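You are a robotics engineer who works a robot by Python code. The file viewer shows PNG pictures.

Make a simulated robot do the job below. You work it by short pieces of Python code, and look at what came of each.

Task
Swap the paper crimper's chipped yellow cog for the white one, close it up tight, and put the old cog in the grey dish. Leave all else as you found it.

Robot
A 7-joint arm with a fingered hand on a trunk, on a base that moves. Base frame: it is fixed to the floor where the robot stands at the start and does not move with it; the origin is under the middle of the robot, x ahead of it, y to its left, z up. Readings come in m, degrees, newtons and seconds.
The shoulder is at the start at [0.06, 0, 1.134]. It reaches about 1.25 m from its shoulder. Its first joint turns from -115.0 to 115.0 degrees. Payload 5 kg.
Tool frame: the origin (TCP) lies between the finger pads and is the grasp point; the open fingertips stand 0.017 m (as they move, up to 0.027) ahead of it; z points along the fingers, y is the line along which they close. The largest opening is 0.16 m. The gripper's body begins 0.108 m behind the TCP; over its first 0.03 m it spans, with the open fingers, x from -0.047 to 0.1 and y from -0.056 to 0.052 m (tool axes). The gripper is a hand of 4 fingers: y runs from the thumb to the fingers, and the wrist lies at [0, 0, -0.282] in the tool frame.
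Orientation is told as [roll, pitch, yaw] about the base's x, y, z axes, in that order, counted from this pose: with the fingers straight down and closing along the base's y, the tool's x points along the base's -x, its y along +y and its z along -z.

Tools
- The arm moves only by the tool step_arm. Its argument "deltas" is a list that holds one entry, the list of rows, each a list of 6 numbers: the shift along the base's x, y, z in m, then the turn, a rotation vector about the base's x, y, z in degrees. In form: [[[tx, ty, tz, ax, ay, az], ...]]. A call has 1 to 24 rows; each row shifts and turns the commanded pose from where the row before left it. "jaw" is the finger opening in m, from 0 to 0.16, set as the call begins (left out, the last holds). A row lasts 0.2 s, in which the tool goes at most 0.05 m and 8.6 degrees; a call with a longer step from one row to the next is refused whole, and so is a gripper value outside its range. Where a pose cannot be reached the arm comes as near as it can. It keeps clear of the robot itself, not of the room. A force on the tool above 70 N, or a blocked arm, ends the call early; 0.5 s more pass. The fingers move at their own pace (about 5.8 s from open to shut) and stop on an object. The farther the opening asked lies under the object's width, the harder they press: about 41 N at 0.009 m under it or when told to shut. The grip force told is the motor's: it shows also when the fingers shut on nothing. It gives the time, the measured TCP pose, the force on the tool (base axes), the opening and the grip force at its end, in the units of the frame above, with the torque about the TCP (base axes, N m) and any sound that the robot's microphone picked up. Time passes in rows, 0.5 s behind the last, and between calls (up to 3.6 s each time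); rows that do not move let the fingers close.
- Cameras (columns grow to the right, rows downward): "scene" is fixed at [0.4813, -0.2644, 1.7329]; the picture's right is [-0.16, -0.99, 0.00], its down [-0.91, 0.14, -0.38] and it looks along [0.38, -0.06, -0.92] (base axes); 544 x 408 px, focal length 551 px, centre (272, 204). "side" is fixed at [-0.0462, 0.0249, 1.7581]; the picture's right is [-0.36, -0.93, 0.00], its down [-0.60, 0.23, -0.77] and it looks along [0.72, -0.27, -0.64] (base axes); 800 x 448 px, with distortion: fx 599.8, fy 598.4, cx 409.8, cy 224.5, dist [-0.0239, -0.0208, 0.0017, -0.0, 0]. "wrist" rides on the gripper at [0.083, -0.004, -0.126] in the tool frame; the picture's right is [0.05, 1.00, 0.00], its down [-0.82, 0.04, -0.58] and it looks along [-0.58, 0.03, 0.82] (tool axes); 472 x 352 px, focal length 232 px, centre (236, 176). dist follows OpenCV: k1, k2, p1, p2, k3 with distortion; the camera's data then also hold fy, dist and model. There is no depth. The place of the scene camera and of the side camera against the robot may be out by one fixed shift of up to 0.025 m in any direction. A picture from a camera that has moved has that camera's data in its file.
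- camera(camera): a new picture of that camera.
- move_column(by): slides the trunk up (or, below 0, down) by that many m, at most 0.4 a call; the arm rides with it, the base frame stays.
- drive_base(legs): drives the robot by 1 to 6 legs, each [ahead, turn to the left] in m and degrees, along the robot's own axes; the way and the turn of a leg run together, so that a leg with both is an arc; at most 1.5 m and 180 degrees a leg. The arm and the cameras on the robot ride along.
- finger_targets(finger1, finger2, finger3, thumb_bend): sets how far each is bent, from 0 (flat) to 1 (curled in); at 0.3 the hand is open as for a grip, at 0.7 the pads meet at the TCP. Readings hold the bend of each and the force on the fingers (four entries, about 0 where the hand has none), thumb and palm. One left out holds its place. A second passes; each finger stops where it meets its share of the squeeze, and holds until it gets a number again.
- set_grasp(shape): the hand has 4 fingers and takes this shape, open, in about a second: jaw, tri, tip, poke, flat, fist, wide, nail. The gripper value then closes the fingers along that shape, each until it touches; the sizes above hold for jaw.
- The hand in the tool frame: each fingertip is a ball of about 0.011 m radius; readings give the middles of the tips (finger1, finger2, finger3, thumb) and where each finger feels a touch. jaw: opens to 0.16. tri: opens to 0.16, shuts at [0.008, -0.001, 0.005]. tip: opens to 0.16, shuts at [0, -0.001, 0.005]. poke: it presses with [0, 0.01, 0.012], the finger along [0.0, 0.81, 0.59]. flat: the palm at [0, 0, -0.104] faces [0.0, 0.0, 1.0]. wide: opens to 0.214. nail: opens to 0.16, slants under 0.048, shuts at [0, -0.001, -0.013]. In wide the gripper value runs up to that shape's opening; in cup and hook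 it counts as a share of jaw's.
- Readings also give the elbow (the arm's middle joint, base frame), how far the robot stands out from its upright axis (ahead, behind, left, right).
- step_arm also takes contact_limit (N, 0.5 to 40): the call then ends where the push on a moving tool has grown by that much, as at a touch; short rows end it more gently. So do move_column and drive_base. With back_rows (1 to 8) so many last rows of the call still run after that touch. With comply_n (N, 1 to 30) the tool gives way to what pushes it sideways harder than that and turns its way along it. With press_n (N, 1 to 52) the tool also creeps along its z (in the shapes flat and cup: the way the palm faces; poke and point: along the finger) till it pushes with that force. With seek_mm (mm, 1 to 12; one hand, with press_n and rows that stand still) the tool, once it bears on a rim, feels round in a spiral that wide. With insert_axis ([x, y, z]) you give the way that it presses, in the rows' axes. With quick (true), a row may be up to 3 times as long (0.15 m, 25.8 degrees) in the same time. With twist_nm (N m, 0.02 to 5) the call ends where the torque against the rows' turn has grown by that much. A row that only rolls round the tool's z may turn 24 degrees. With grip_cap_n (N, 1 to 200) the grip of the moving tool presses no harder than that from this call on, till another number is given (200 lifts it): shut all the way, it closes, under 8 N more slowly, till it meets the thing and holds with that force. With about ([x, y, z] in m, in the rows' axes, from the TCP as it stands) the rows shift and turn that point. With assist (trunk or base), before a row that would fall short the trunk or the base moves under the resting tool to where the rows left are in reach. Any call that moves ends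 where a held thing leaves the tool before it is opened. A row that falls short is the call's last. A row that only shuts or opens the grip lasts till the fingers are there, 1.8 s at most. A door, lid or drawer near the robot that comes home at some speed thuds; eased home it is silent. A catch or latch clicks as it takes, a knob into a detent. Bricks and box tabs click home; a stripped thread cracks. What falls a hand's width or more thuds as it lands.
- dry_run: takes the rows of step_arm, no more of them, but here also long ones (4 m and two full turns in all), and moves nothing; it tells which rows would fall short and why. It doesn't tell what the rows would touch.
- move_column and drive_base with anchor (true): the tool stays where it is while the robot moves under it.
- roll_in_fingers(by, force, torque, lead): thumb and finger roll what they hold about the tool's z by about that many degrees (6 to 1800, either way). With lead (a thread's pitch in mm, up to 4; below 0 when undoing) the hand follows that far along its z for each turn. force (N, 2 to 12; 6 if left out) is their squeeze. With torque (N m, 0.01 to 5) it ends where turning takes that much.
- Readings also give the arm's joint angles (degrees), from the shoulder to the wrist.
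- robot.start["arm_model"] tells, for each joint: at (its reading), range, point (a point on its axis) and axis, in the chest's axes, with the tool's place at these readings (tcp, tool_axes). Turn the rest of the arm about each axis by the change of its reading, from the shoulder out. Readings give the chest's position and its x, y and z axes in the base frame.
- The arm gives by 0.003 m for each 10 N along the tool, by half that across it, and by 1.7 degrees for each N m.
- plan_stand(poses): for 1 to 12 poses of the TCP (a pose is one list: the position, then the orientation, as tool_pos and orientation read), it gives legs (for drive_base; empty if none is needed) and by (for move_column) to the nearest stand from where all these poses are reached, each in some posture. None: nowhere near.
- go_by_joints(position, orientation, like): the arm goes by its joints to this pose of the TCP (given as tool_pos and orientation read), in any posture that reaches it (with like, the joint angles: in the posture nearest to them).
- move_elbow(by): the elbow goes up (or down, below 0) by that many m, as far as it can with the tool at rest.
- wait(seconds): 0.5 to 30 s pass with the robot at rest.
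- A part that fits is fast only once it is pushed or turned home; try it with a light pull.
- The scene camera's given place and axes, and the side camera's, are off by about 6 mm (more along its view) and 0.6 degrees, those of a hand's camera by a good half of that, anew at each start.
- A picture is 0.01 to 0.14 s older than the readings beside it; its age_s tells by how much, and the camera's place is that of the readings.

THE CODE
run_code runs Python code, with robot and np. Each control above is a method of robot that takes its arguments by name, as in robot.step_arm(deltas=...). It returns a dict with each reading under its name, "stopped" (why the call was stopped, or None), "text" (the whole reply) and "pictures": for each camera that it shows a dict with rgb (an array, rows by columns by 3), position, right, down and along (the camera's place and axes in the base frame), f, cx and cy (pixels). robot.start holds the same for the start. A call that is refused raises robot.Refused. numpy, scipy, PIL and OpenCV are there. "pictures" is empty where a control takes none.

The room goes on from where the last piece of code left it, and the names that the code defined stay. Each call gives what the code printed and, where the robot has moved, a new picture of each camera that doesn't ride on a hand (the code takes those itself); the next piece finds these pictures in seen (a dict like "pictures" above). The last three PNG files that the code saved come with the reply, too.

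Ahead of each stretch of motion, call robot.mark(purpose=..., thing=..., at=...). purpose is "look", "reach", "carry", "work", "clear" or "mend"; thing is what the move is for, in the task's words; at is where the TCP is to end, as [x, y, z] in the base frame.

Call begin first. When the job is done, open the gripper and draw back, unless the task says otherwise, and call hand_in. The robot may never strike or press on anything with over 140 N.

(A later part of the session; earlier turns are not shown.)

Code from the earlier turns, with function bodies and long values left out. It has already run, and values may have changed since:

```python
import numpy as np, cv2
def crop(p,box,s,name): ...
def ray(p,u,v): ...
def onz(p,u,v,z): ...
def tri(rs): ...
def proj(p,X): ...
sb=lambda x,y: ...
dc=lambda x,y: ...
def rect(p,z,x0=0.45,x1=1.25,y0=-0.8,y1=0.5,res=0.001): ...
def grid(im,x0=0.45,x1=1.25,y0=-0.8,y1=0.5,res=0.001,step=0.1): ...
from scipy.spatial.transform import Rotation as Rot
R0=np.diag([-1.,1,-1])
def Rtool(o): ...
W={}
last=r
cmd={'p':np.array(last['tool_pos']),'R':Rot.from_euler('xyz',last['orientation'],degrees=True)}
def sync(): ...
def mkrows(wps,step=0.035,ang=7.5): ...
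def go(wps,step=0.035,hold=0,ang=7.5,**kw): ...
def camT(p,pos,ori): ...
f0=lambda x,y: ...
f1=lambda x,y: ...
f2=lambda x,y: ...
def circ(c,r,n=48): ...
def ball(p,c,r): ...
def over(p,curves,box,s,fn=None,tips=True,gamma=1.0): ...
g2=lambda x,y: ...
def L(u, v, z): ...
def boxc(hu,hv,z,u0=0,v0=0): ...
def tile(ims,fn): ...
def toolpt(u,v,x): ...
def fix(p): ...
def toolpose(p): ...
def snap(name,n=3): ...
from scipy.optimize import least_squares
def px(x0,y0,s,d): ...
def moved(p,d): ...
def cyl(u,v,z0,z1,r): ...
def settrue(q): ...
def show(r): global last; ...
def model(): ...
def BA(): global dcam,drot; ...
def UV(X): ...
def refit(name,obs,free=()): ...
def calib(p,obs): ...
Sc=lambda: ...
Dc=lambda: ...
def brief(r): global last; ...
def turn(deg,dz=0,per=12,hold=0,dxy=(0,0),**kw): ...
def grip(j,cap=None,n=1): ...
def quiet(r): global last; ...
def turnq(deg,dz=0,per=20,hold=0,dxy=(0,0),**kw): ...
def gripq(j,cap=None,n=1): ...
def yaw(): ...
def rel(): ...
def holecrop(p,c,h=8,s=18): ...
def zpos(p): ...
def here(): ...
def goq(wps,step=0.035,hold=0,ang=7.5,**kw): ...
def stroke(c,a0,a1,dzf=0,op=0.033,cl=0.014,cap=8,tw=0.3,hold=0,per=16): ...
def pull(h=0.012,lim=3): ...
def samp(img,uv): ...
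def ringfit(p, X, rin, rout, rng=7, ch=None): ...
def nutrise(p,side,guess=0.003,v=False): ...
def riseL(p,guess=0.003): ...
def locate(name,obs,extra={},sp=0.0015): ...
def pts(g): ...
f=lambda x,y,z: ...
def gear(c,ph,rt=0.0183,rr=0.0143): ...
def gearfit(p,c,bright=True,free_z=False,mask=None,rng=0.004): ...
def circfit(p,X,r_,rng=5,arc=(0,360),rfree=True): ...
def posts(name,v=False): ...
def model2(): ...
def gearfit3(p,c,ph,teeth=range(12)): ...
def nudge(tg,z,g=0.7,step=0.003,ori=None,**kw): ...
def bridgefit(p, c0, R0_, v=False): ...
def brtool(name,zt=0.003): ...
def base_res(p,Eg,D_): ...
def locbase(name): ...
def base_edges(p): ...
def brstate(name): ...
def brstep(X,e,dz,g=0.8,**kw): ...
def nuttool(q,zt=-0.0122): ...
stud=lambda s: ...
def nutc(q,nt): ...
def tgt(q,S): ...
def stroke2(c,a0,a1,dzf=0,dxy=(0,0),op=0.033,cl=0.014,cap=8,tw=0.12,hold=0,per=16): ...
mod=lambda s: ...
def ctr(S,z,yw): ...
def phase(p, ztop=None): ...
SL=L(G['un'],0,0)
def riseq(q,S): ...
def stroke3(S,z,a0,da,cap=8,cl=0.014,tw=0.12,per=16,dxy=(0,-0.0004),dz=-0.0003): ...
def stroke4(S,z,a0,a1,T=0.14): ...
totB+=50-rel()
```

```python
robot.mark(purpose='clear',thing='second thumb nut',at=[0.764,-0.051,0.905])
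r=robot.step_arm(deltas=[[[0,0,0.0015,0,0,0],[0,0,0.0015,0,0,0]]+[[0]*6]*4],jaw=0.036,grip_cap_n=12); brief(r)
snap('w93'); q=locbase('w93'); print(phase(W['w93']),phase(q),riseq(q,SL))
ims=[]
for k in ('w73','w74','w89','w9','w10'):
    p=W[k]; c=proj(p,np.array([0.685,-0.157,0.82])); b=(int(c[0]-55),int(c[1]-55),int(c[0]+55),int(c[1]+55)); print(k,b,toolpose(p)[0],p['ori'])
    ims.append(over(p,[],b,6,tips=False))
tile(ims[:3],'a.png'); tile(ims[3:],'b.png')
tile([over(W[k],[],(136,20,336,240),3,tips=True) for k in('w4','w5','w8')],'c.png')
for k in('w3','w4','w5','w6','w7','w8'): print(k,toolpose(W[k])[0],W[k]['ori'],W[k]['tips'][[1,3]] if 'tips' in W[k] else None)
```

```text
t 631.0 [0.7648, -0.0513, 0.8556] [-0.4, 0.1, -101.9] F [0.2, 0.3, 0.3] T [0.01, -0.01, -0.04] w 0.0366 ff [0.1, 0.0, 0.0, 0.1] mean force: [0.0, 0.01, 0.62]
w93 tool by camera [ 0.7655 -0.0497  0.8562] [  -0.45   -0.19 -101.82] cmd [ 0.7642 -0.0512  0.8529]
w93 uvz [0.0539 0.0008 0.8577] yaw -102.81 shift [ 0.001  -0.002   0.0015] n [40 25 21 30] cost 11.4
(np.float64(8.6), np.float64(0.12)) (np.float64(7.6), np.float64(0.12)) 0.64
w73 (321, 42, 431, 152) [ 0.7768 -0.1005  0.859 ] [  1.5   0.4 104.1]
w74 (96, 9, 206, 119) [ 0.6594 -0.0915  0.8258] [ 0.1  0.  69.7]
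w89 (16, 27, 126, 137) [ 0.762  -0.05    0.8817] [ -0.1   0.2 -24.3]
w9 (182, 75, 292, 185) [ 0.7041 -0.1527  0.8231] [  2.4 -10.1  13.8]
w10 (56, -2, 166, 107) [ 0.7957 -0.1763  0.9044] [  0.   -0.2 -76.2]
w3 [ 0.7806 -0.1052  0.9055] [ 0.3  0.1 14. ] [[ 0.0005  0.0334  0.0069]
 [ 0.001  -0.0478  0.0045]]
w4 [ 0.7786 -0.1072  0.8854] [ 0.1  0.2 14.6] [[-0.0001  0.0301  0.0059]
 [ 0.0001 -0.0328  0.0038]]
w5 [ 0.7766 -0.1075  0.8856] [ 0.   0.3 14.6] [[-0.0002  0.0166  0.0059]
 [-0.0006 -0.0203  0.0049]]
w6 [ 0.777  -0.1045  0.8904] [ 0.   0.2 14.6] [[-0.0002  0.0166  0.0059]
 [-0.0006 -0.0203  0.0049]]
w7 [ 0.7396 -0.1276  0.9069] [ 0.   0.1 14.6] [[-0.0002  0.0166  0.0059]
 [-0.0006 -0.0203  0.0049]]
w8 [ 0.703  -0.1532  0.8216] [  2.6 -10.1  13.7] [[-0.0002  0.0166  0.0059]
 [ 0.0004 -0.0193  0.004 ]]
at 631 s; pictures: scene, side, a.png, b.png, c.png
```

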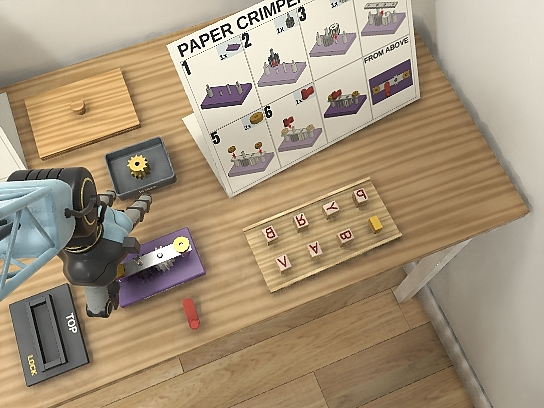

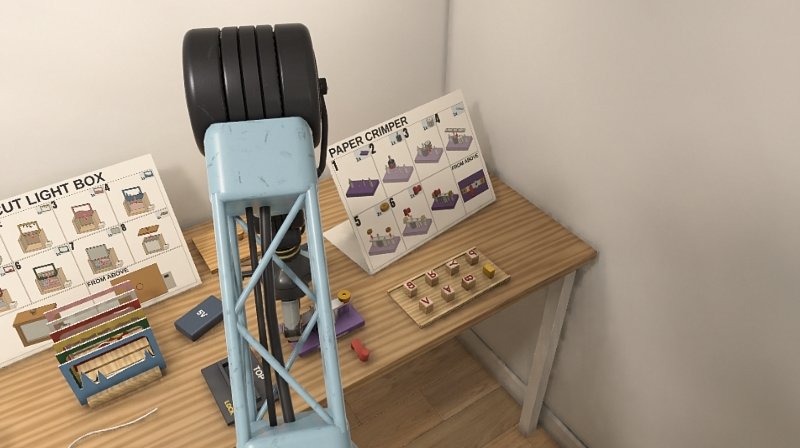

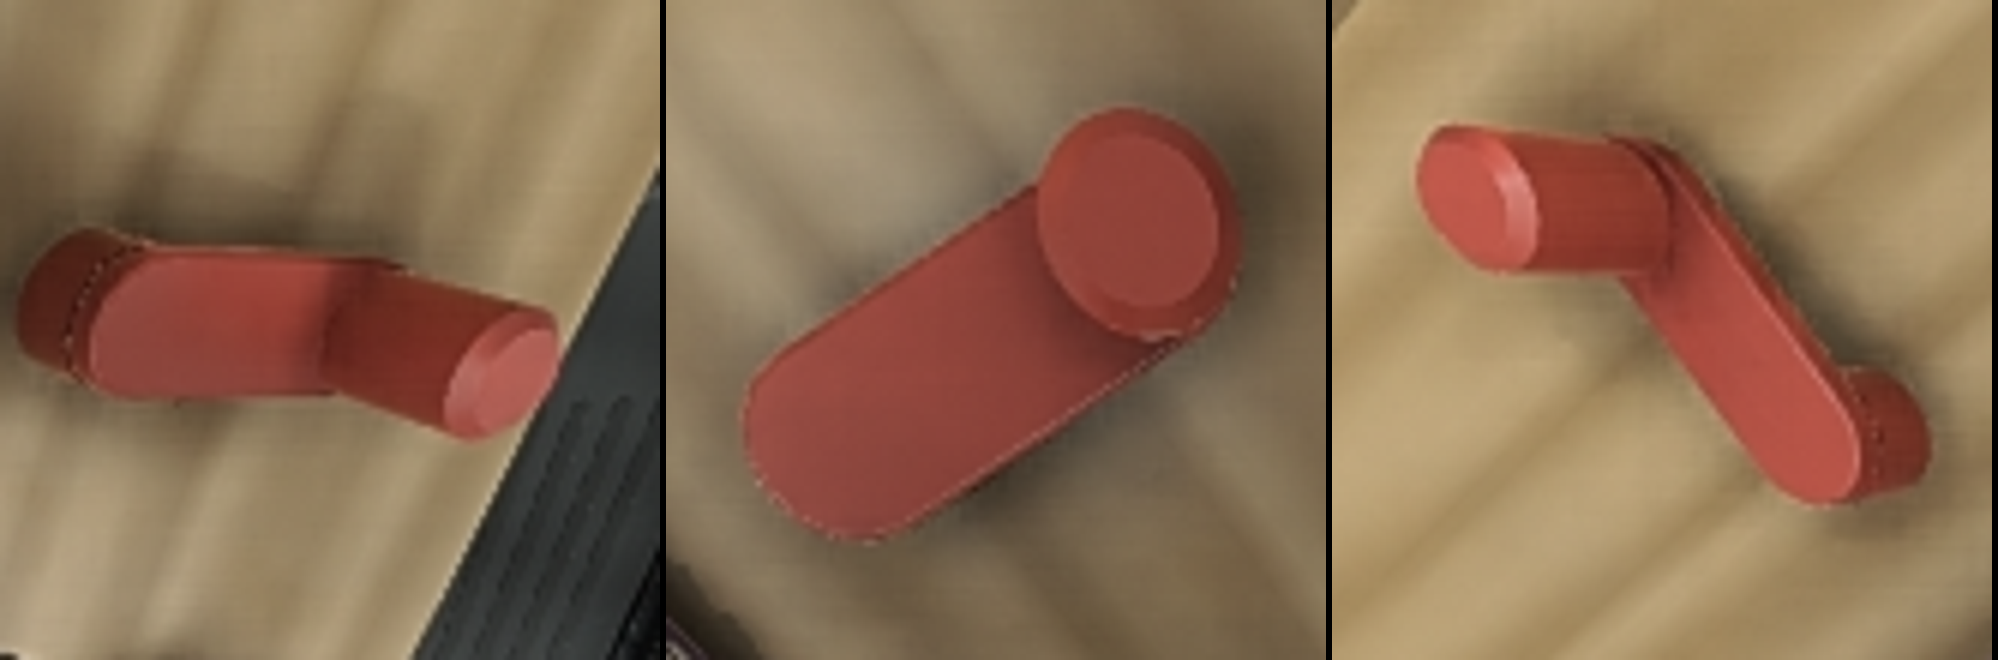

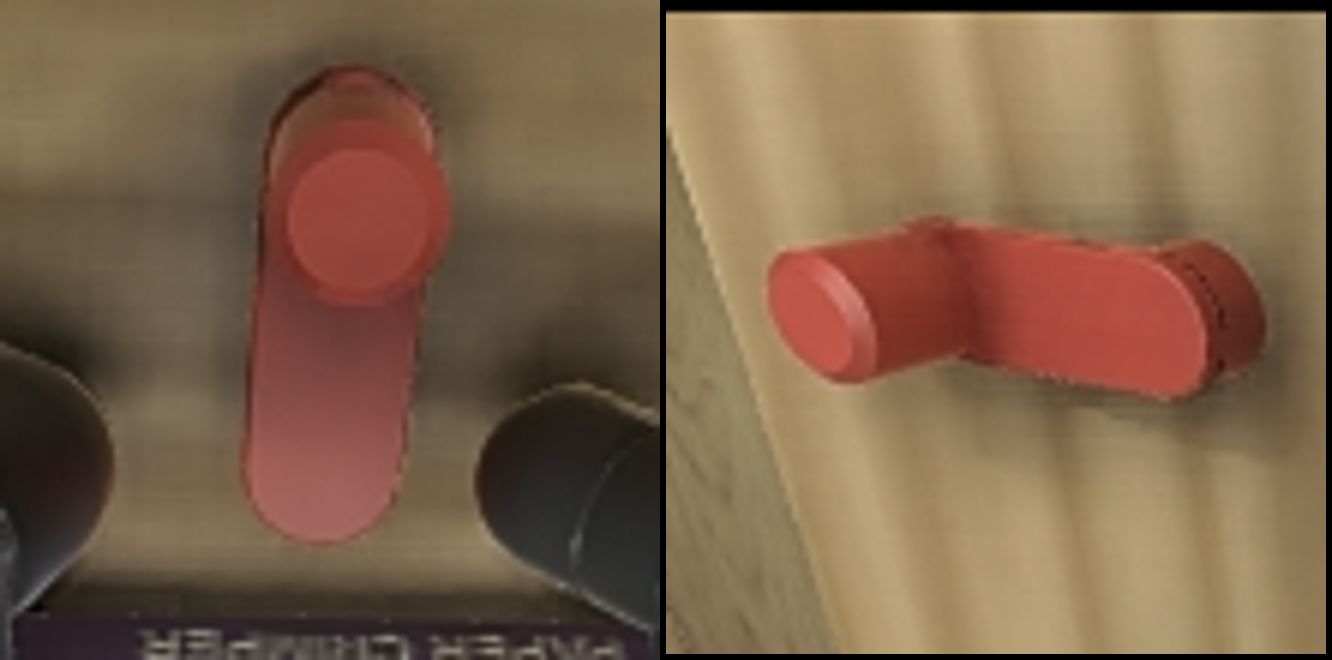

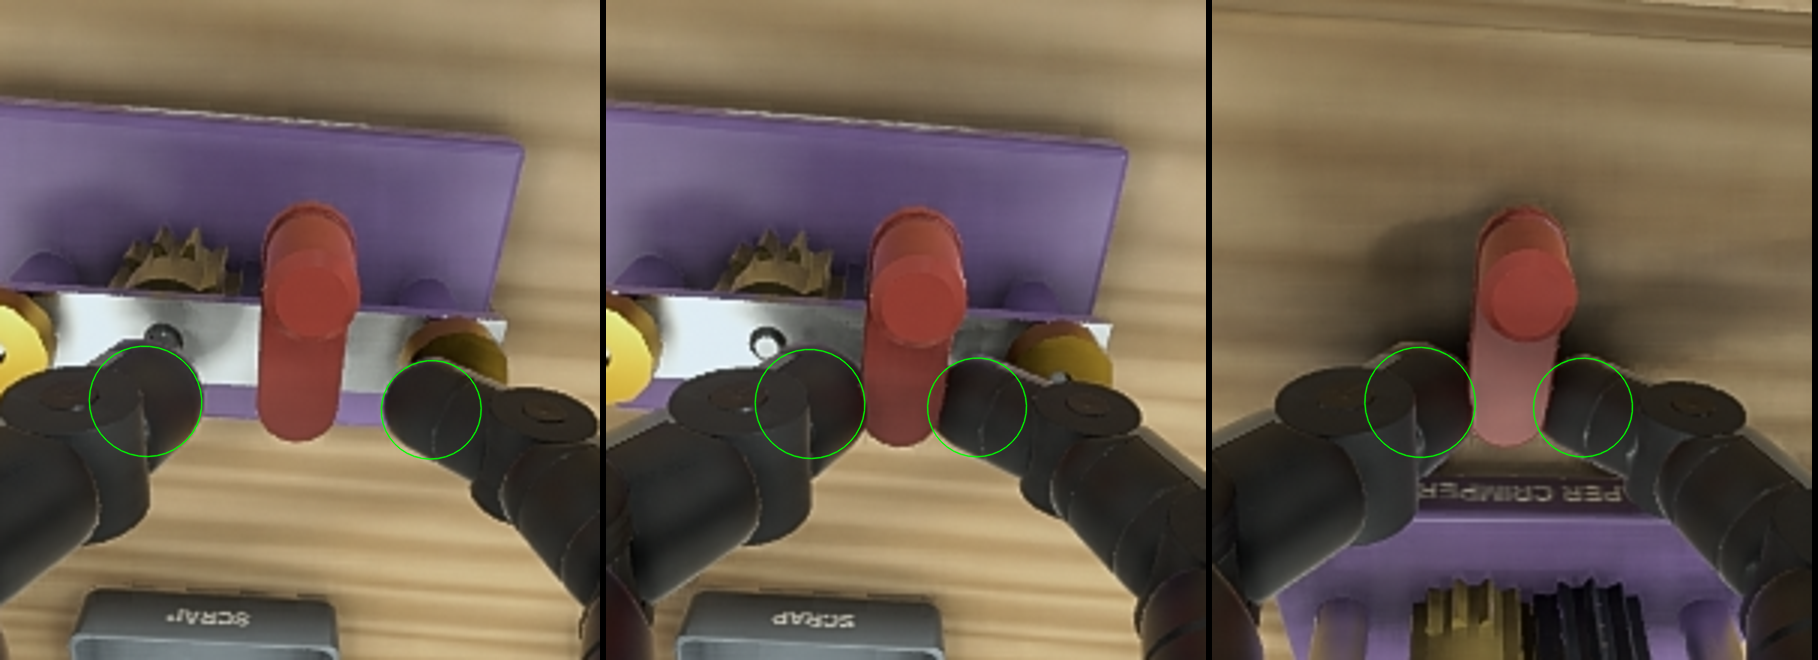

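```python
from scipy.spatial import ConvexHull
KD=dict(rh=0.009,hh=0.015,ta=0.005,La=0.034,rk=0.008,hk=0.024)
def kparts(K):
    c=lambda x,z,r:circ([x,0,z],r,33)[:-1]
    return [np.r_[c(0,-K['hh'],K['rh']),c(0,-K['ta'],K['rh'])],
            np.r_[c(0,-K['ta'],K['rh']),c(0,-0.0003,K['rh']),c(K['La'],-K['ta'],K['rh']),c(K['La'],-0.0003,K['rh'])],
            np.r_[c(K['La'],0,K['rk']),c(K['La'],K['hk']-0.002,K['rk']),c(K['La'],K['hk'],K['rk']-0.002)]]
def kpose(x): return x[:3],Rot.from_euler('xyz',x[3:6],degrees=True).as_matrix()
def kedge(p,X,thr=None):
    im=p['rgb'].astype(float); g=(im[...,0]-im[...,1])/(im[...,0]+im[...,1]+30)
    S=4; gg=cv2.resize(g,None,fx=S,fy=S,interpolation=cv2.INTER_LINEAR); m=(gg>(thr or 0.19)).astype(np.uint8)
    cs,_=cv2.findContours(m,cv2.RETR_EXTERNAL,cv2.CHAIN_APPROX_NONE); c0=proj(p,X)
    c=max(cs,key=lambda c:cv2.contourArea(c)/(1+(np.linalg.norm(c[:,0].mean(0)/S-c0)/40)**4))[:,0][::8]
    e=(c+0.5)/S-0.5
    dark=cv2.erode(im[...,0].astype(np.uint8),np.ones((5,5),np.uint8))
    return e,dark[np.round(e[:,1]).astype(int),np.round(e[:,0]).astype(int)]
def ksd(p,x,K,e):
    t,R=kpose(x); ds=[]
    for P in kparts(K):
        h=ConvexHull(proj(p,t+P@R.T).T); ds.append((e@h.equations[:,:2].T+h.equations[:,2]).max(1))
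    return np.min(ds,0)
def kcurves(x,K):
    t,R=kpose(x); c=lambda x_,z,r:t+circ([x_,0,z],r)@R.T
    return [c(0,-K['hh'],K['rh']),c(0,0,K['rh']),c(K['La'],-K['ta'],K['rh']),c(K['La'],K['hk']-0.002,K['rk']),c(K['La'],K['hk'],K['rk']-0.002)]
names=['w73','w74','w89','w9','w10']
E={k:kedge(W[k],np.array([0.685,-0.157,0.82]))[0] for k in names}
ks=list(KD)
def res(z):
    K=dict(zip(ks,z[6:12])); out=[]
    for i,k in enumerate(names):
        d=z[12+3*i:15+3*i]; x=z[:6].copy(); x[:3]+=d
        out+= [ksd(W[k],x,K,E[k]),d/0.001]
    return np.concatenate(out)
z0=np.r_[0.703,-0.153,0.817,0,20,193.6,[KD[k] for k in ks],np.zeros(15)]
s=least_squares(res,z0,loss='soft_l1',f_scale=0.5,x_scale=np.r_[[.001]*3,1,1,1,[.001]*21],diff_step=None)
KX=s.x[:6].copy(); KD=dict(zip(ks,s.x[6:12])); print(KX,KD,s.x[12:].reshape(-1,3),s.cost)
t,R=kpose(KX); print('lowest',[ (t+P@R.T)[:,2].min() for P in kparts(KD)])
ims=[]
for i,k in enumerate(names):
    p=W[k]; c=proj(p,np.array([0.685,-0.157,0.82])); b=(int(c[0]-55),int(c[1]-55),int(c[0]+55),int(c[1]+55)); x=KX.copy(); x[:3]+=s.x[12+3*i:15+3*i]
    ims.append(over(p,kcurves(x,KD),b,6,tips=False))
tile(ims[:3],'a.png'); tile(ims[3:],'b.png')
```

```text
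[  0.704   -0.1519   0.817   -3.0704  16.5246 191.1545] {'rh': np.float64(0.008697836376575256), 'hh': np.float64(0.01511441655467597), 'ta': np.float64(0.004417080921320319), 'La': np.float64(0.03317558375490992), 'rk': np.float64(0.00777122455947752), 'hk': np.float64(0.023361411085895484)} [[ 0.0005  0.0009 -0.001 ]
 [ 0.0003 -0.0011  0.0005]
 [-0.0018  0.0001  0.0006]
 [ 0.0004 -0.0002 -0.0007]
 [-0.001   0.0001  0.0001]] 20.151724378474455
lowest [np.float64(0.8000002354092204), np.float64(0.8008050023101937), np.float64(0.8053013409367635)]
at 631 s; pictures: a.png, b.png
```

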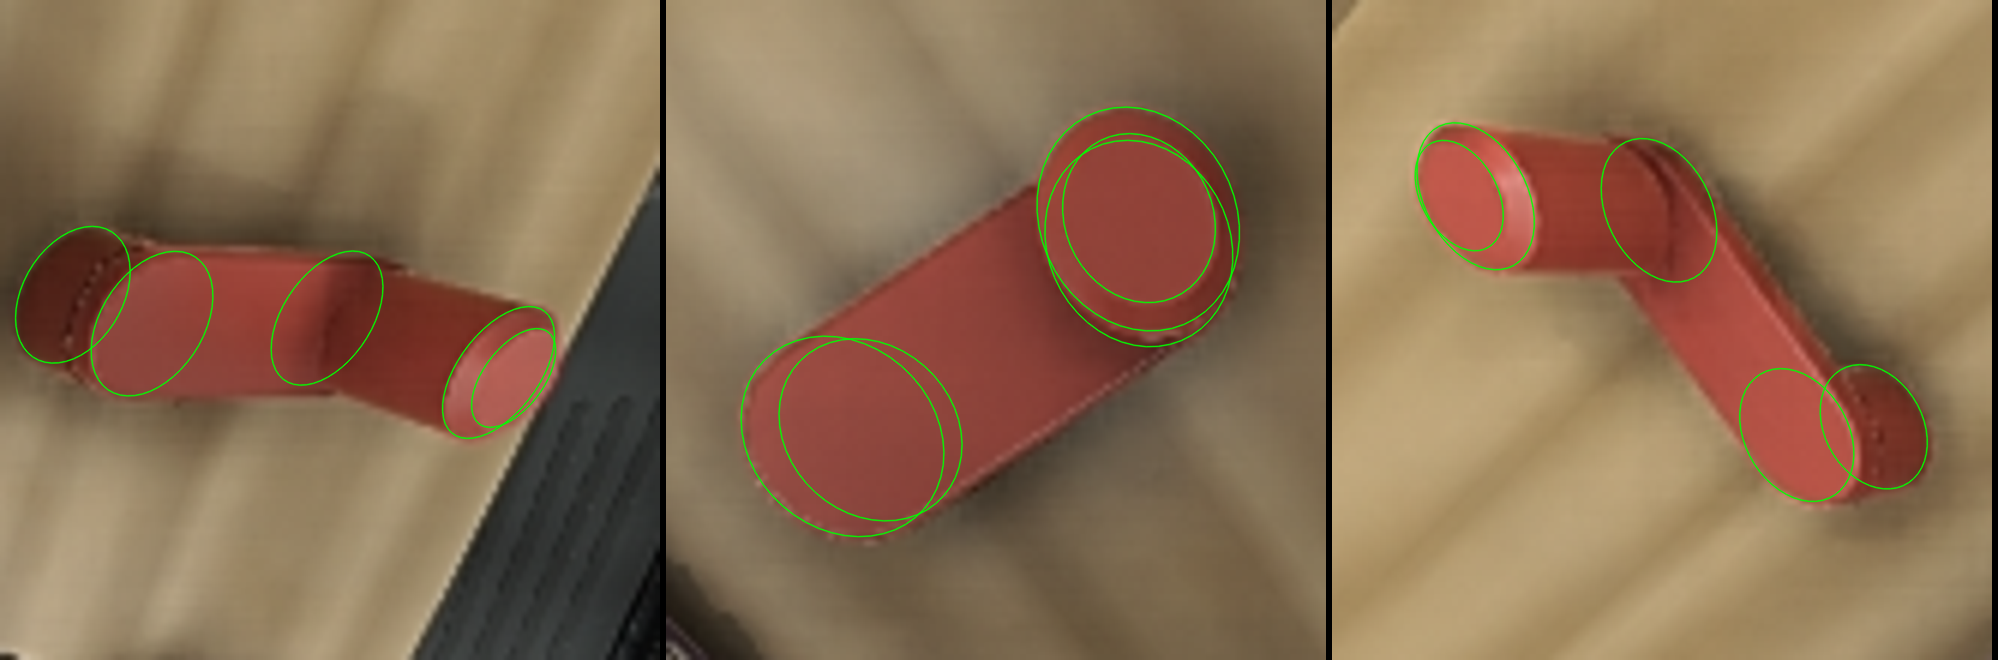

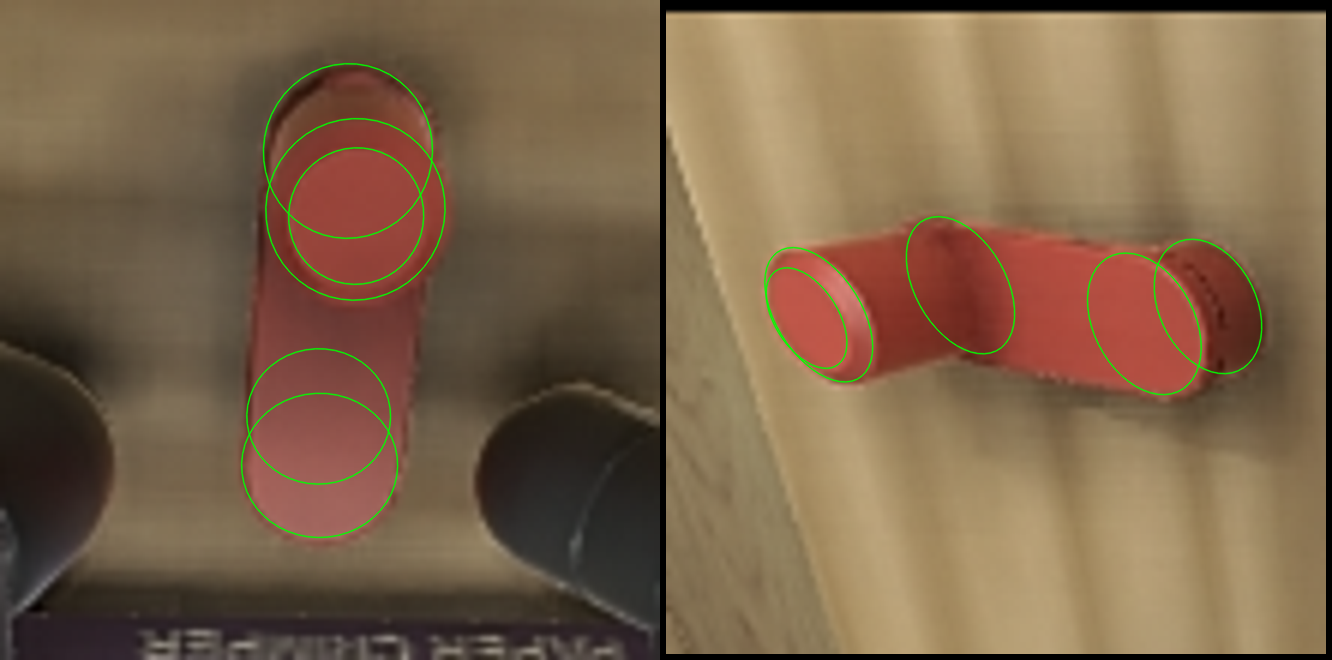

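```python
here(); c=cmd['p'].copy()
r=goq([(np.r_[c[:2],0.875],[0,0,-94],0.01),(np.r_[c[:2]+[-0.002,-0.001],0.902],[0,0,-72],0.012)],ang=8); brief(r)
OK_=[1.8,-7,11.5]; Rk=Rot.from_euler('xyz',OK_,degrees=True).as_matrix()@R0
t,R=kpose(KX); TK=t+R@[0,0,-0.002]-Rk@[0,-0.0008,0.005]; print(TK)
robot.mark(purpose='reach',thing='crank',at=[float(v) for v in TK])
r=goq([([0.745,-0.085,0.908],[0,-1,-40]),([0.715,-0.135,0.90],[1,-5,-3]),(TK+[-0.004,-0.001,0.066],OK_)],ang=8); brief(r)
r=robot.set_grasp(shape='tip'); brief(r)
r=goq([(TK+[0,0,0.020],OK_)],step=0.003,jaw=0.030); brief(r)
snap('w94')
def kfit(p,x0,free=6,thr=None,sig=(0.003,0.003,0.003,5,5,5),dk=0):
    t,R=kpose(x0); e,dark=kedge(p,t+R@[0.02,0,0.005],thr)
    if 'tips' in p:
        tt,RR=toolpose(p)
        for j,rad in ((1,0.0125),(3,0.0135)):
            b=proj(p,ball(p,tt+RR@p['tips'][j],rad)); cc=b.mean(1); e=e[np.linalg.norm(e-cc,axis=1)>np.linalg.norm(b.T-cc,axis=1).mean()]
    sg=np.array(sig)
    s=least_squares(lambda d:np.r_[ksd(p,x0+d*sg,KD,e),d*0.5],np.zeros(6),loss='soft_l1',f_scale=0.5,diff_step=None)
    return x0+s.x*sg,s.cost
x,cst=kfit(W['w94'],KX,sig=(0.003,0.003,0.0004,0.3,0.3,0.5)); print(x,cst)
t,R=kpose(x); TK2=t+R@[0,0,-0.002]-Rk@[0,-0.0008,0.005]; print(TK2,TK2-toolpose(W['w94'])[0])
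tile([over(W['w94'],kcurves(x,KD),(0,0,472,352),2)],'a.png')
```

```text
t 632.6 [0.7636, -0.0519, 0.8999] [0.5, 0.2, -72.2] F [0.2, 0.4, -0.7] T [-0.03, 0.03, 0.03] w 0.0365 ff [0.0, 0.0, 0.0, 0.1]
[ 0.7038 -0.1512  0.8201]
t 635.4 [0.6988, -0.1531, 0.8837] [1.9, -6.9, 11.6] F [1.0, -0.5, 0.2] T [0.0, -0.02, 0.05] w 0.0365 ff [0.0, 0.0, 0.1, 0.0]
t 636.3 [0.7001, -0.1548, 0.8847] [2.0, -6.9, 11.5] F [-1.1, 0.0, 0.2] T [0.02, -0.01, 0.0] w 0.159 ff [0.0, 0.0, 0.0, 0.1]
t 640.1 [0.705, -0.1518, 0.8362] [2.0, -6.9, 11.5] F [0.4, -0.5, 0.7] T [0.0, -0.04, -0.01] w 0.0311 ff [0.0, 0.1, 0.1, 0.0]
w94 tool by camera [ 0.7052 -0.1522  0.8375] [ 1.95 -7.16 11.44] cmd [ 0.7038 -0.1512  0.8401]
[  0.7043  -0.1538   0.8169  -3.3498  16.4326 190.8246] 2.295239261711569
[ 0.7041 -0.1531  0.82  ] [-0.0011 -0.001  -0.0175]
at 640 s; pictures: scene, side, a.png
```

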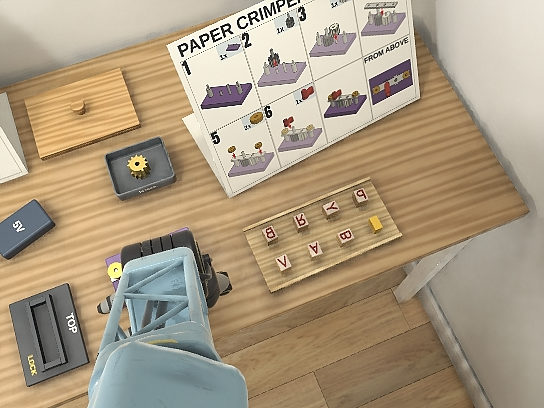

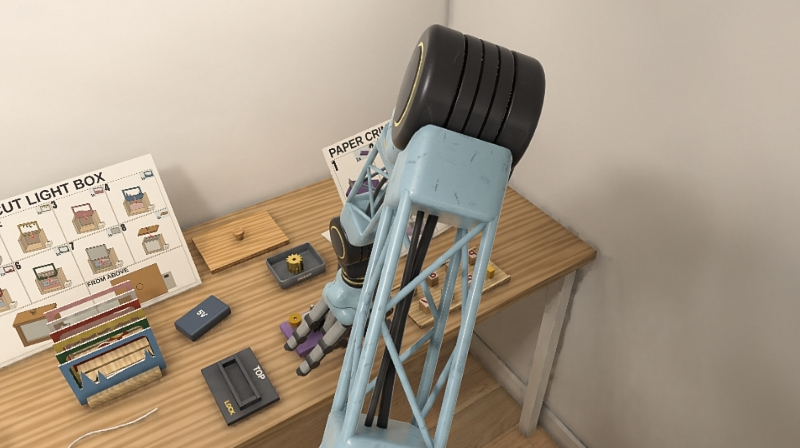

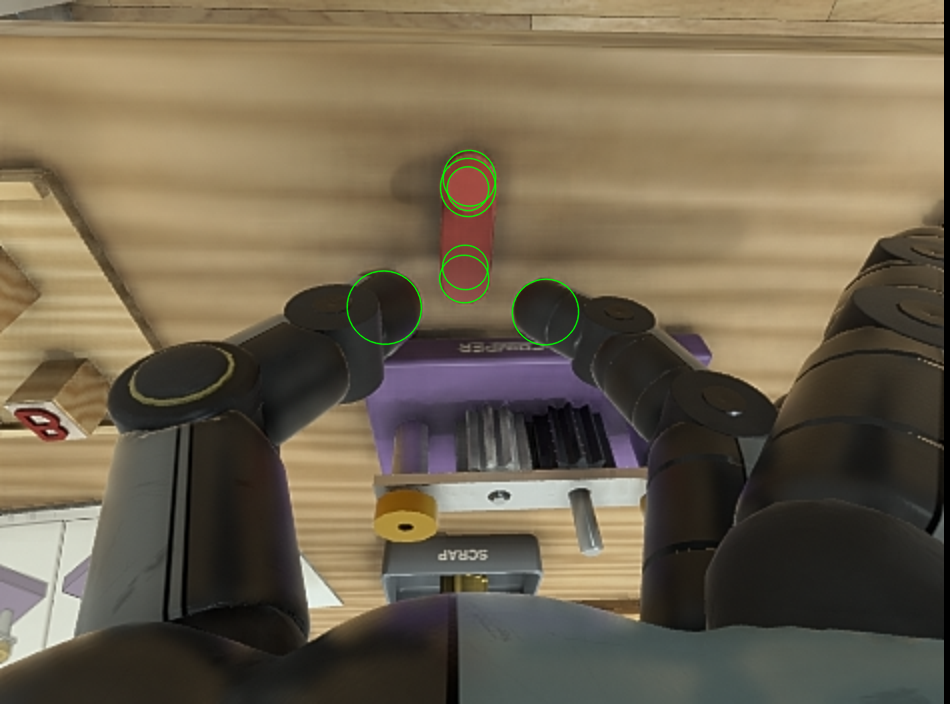

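```python
settrue(W['w94']); c=cmd['p'].copy(); KX=x
r=goq([(np.r_[c[:2]+0.8*(TK2-c)[:2],0.8202],None)],step=0.003,contact_limit=2.5); brief(r)
snap('w95')
x,cst=kfit(W['w95'],KX,sig=(0.003,0.003,0.001,0.3,0.3,0.5)); print(x,cst)
def intool(p,x):
    tt,RR=toolpose(p); t,R=kpose(x); Rr=R0.T@np.eye(3)
    return RR.T@(t-tt), Rot.from_matrix((RR@R0).T@R@np.diag([-1,-1,1])).as_euler('xyz',degrees=True)
print(intool(W['w95'],x))
x5,c5=kfit(W['w5'],np.r_[0.7766,-0.1075,0.883,0,0,194.],sig=(0.003,0.003,0.003,0.3,0.3,2)); print('w5',x5,c5,intool(W['w5'],x5))
tile([over(W['w95'],kcurves(x,KD),(166,60,306,200),6),over(W['w5'],kcurves(x5,KD),(166,60,306,200),6)],'a.png')
tile([over(W['w94'],[],(175,160,335,290),8,tips=False,gamma=0.8)],'b.png')
```

```text
t 641.7 [0.7047, -0.1522, 0.8198] [2.0, -6.9, 11.5] F [0.1, 0.1, 1.2] T [0.01, 0.01, 0.0] w 0.0312 ff [0.0, 0.0, 0.1, 0.2]
w95 tool by camera [ 0.7056 -0.1528  0.82  ] [ 2.   -7.01 11.47] cmd [ 0.7043 -0.1529  0.8202]
[  0.704   -0.1544   0.8154  -3.3299  16.1875 190.8538] 4.4798327690576265
(array([ 0.0025, -0.0014,  0.0043]), array([ 1.2299, -9.1978, -0.2719]))
w5 [  0.7759  -0.1086   0.8848   0.7063  -0.0097 191.7908] 3.1116657351595305 (array([ 0.001 , -0.0008,  0.0009]), array([-0.6161, -0.227 , -2.8092]))
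at 642 s; pictures: scene, side, a.png, b.png
```

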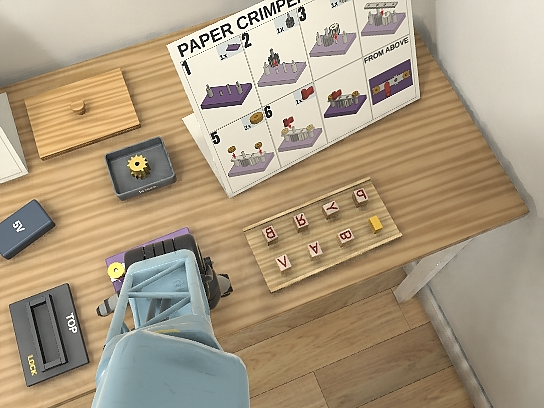

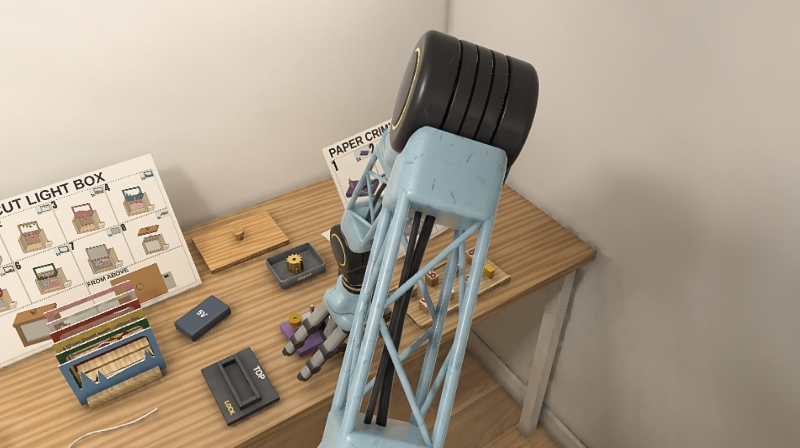

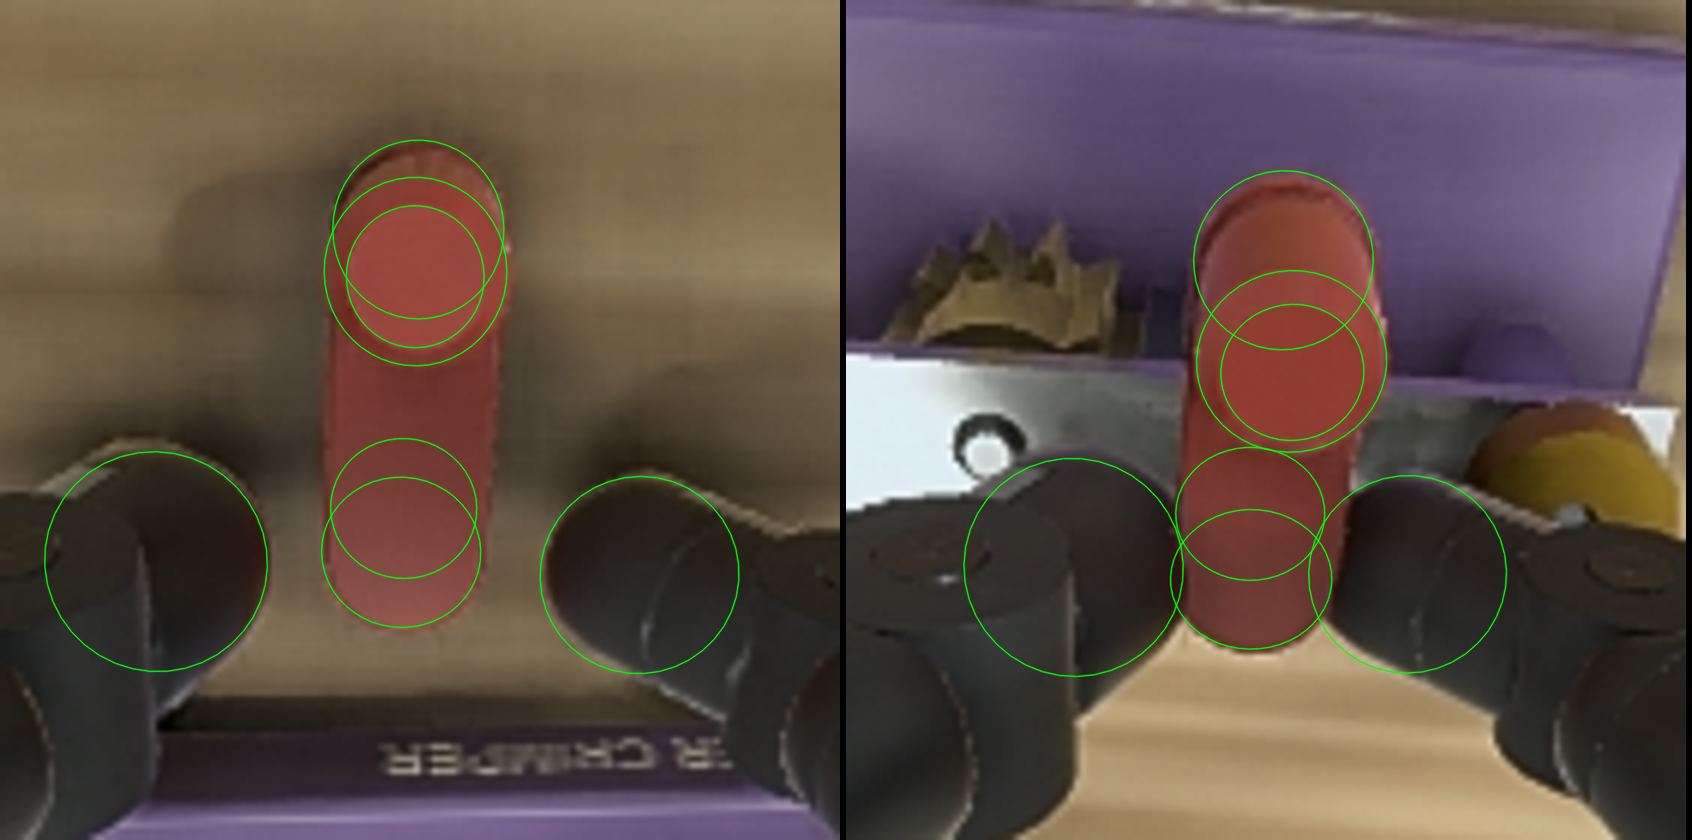

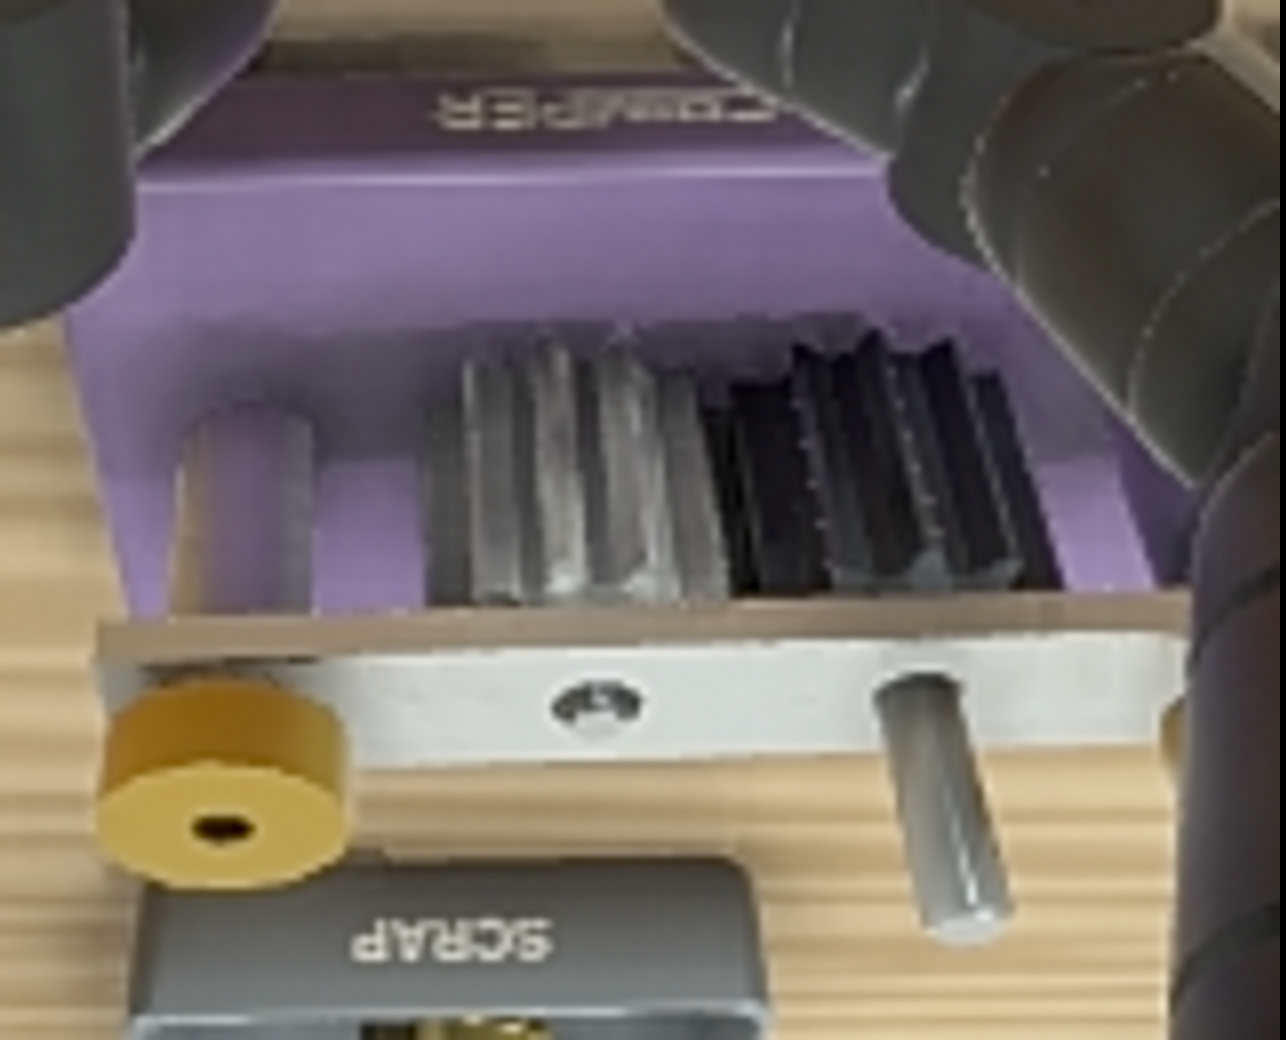

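```python
tile([over(W['w9'],[],(175,190,335,320),6,tips=False,gamma=0.8),over(W['w95'],[],(175,190,335,320),6,tips=False,gamma=0.8)],'b.png')
tile([over(W['w8'],[],(175,190,335,320),6,tips=False,gamma=0.8),over(W['w7'],[],(145,130,305,260),6,tips=False,gamma=0.8)],'a.png')
for k in ('w0','w1','w2'): print(k,toolpose(W[k])[0],W[k].get('ori'))
tile([over(W[k],[],(0,0,472,352),1.4,tips=False) for k in('w0','w1','w2')],'c.png')
```

```text
w0 [ 0.6582 -0.3418  0.9549] [ 0.1  0.  20.4]
w1 [ 0.7237 -0.1898  0.9514] [-0.4  0.2 14. ]
w2 [ 0.7623 -0.1058  0.9358] [-0.4  0.1 14.1]
at 642 s; pictures: b.png, a.png, c.png
```

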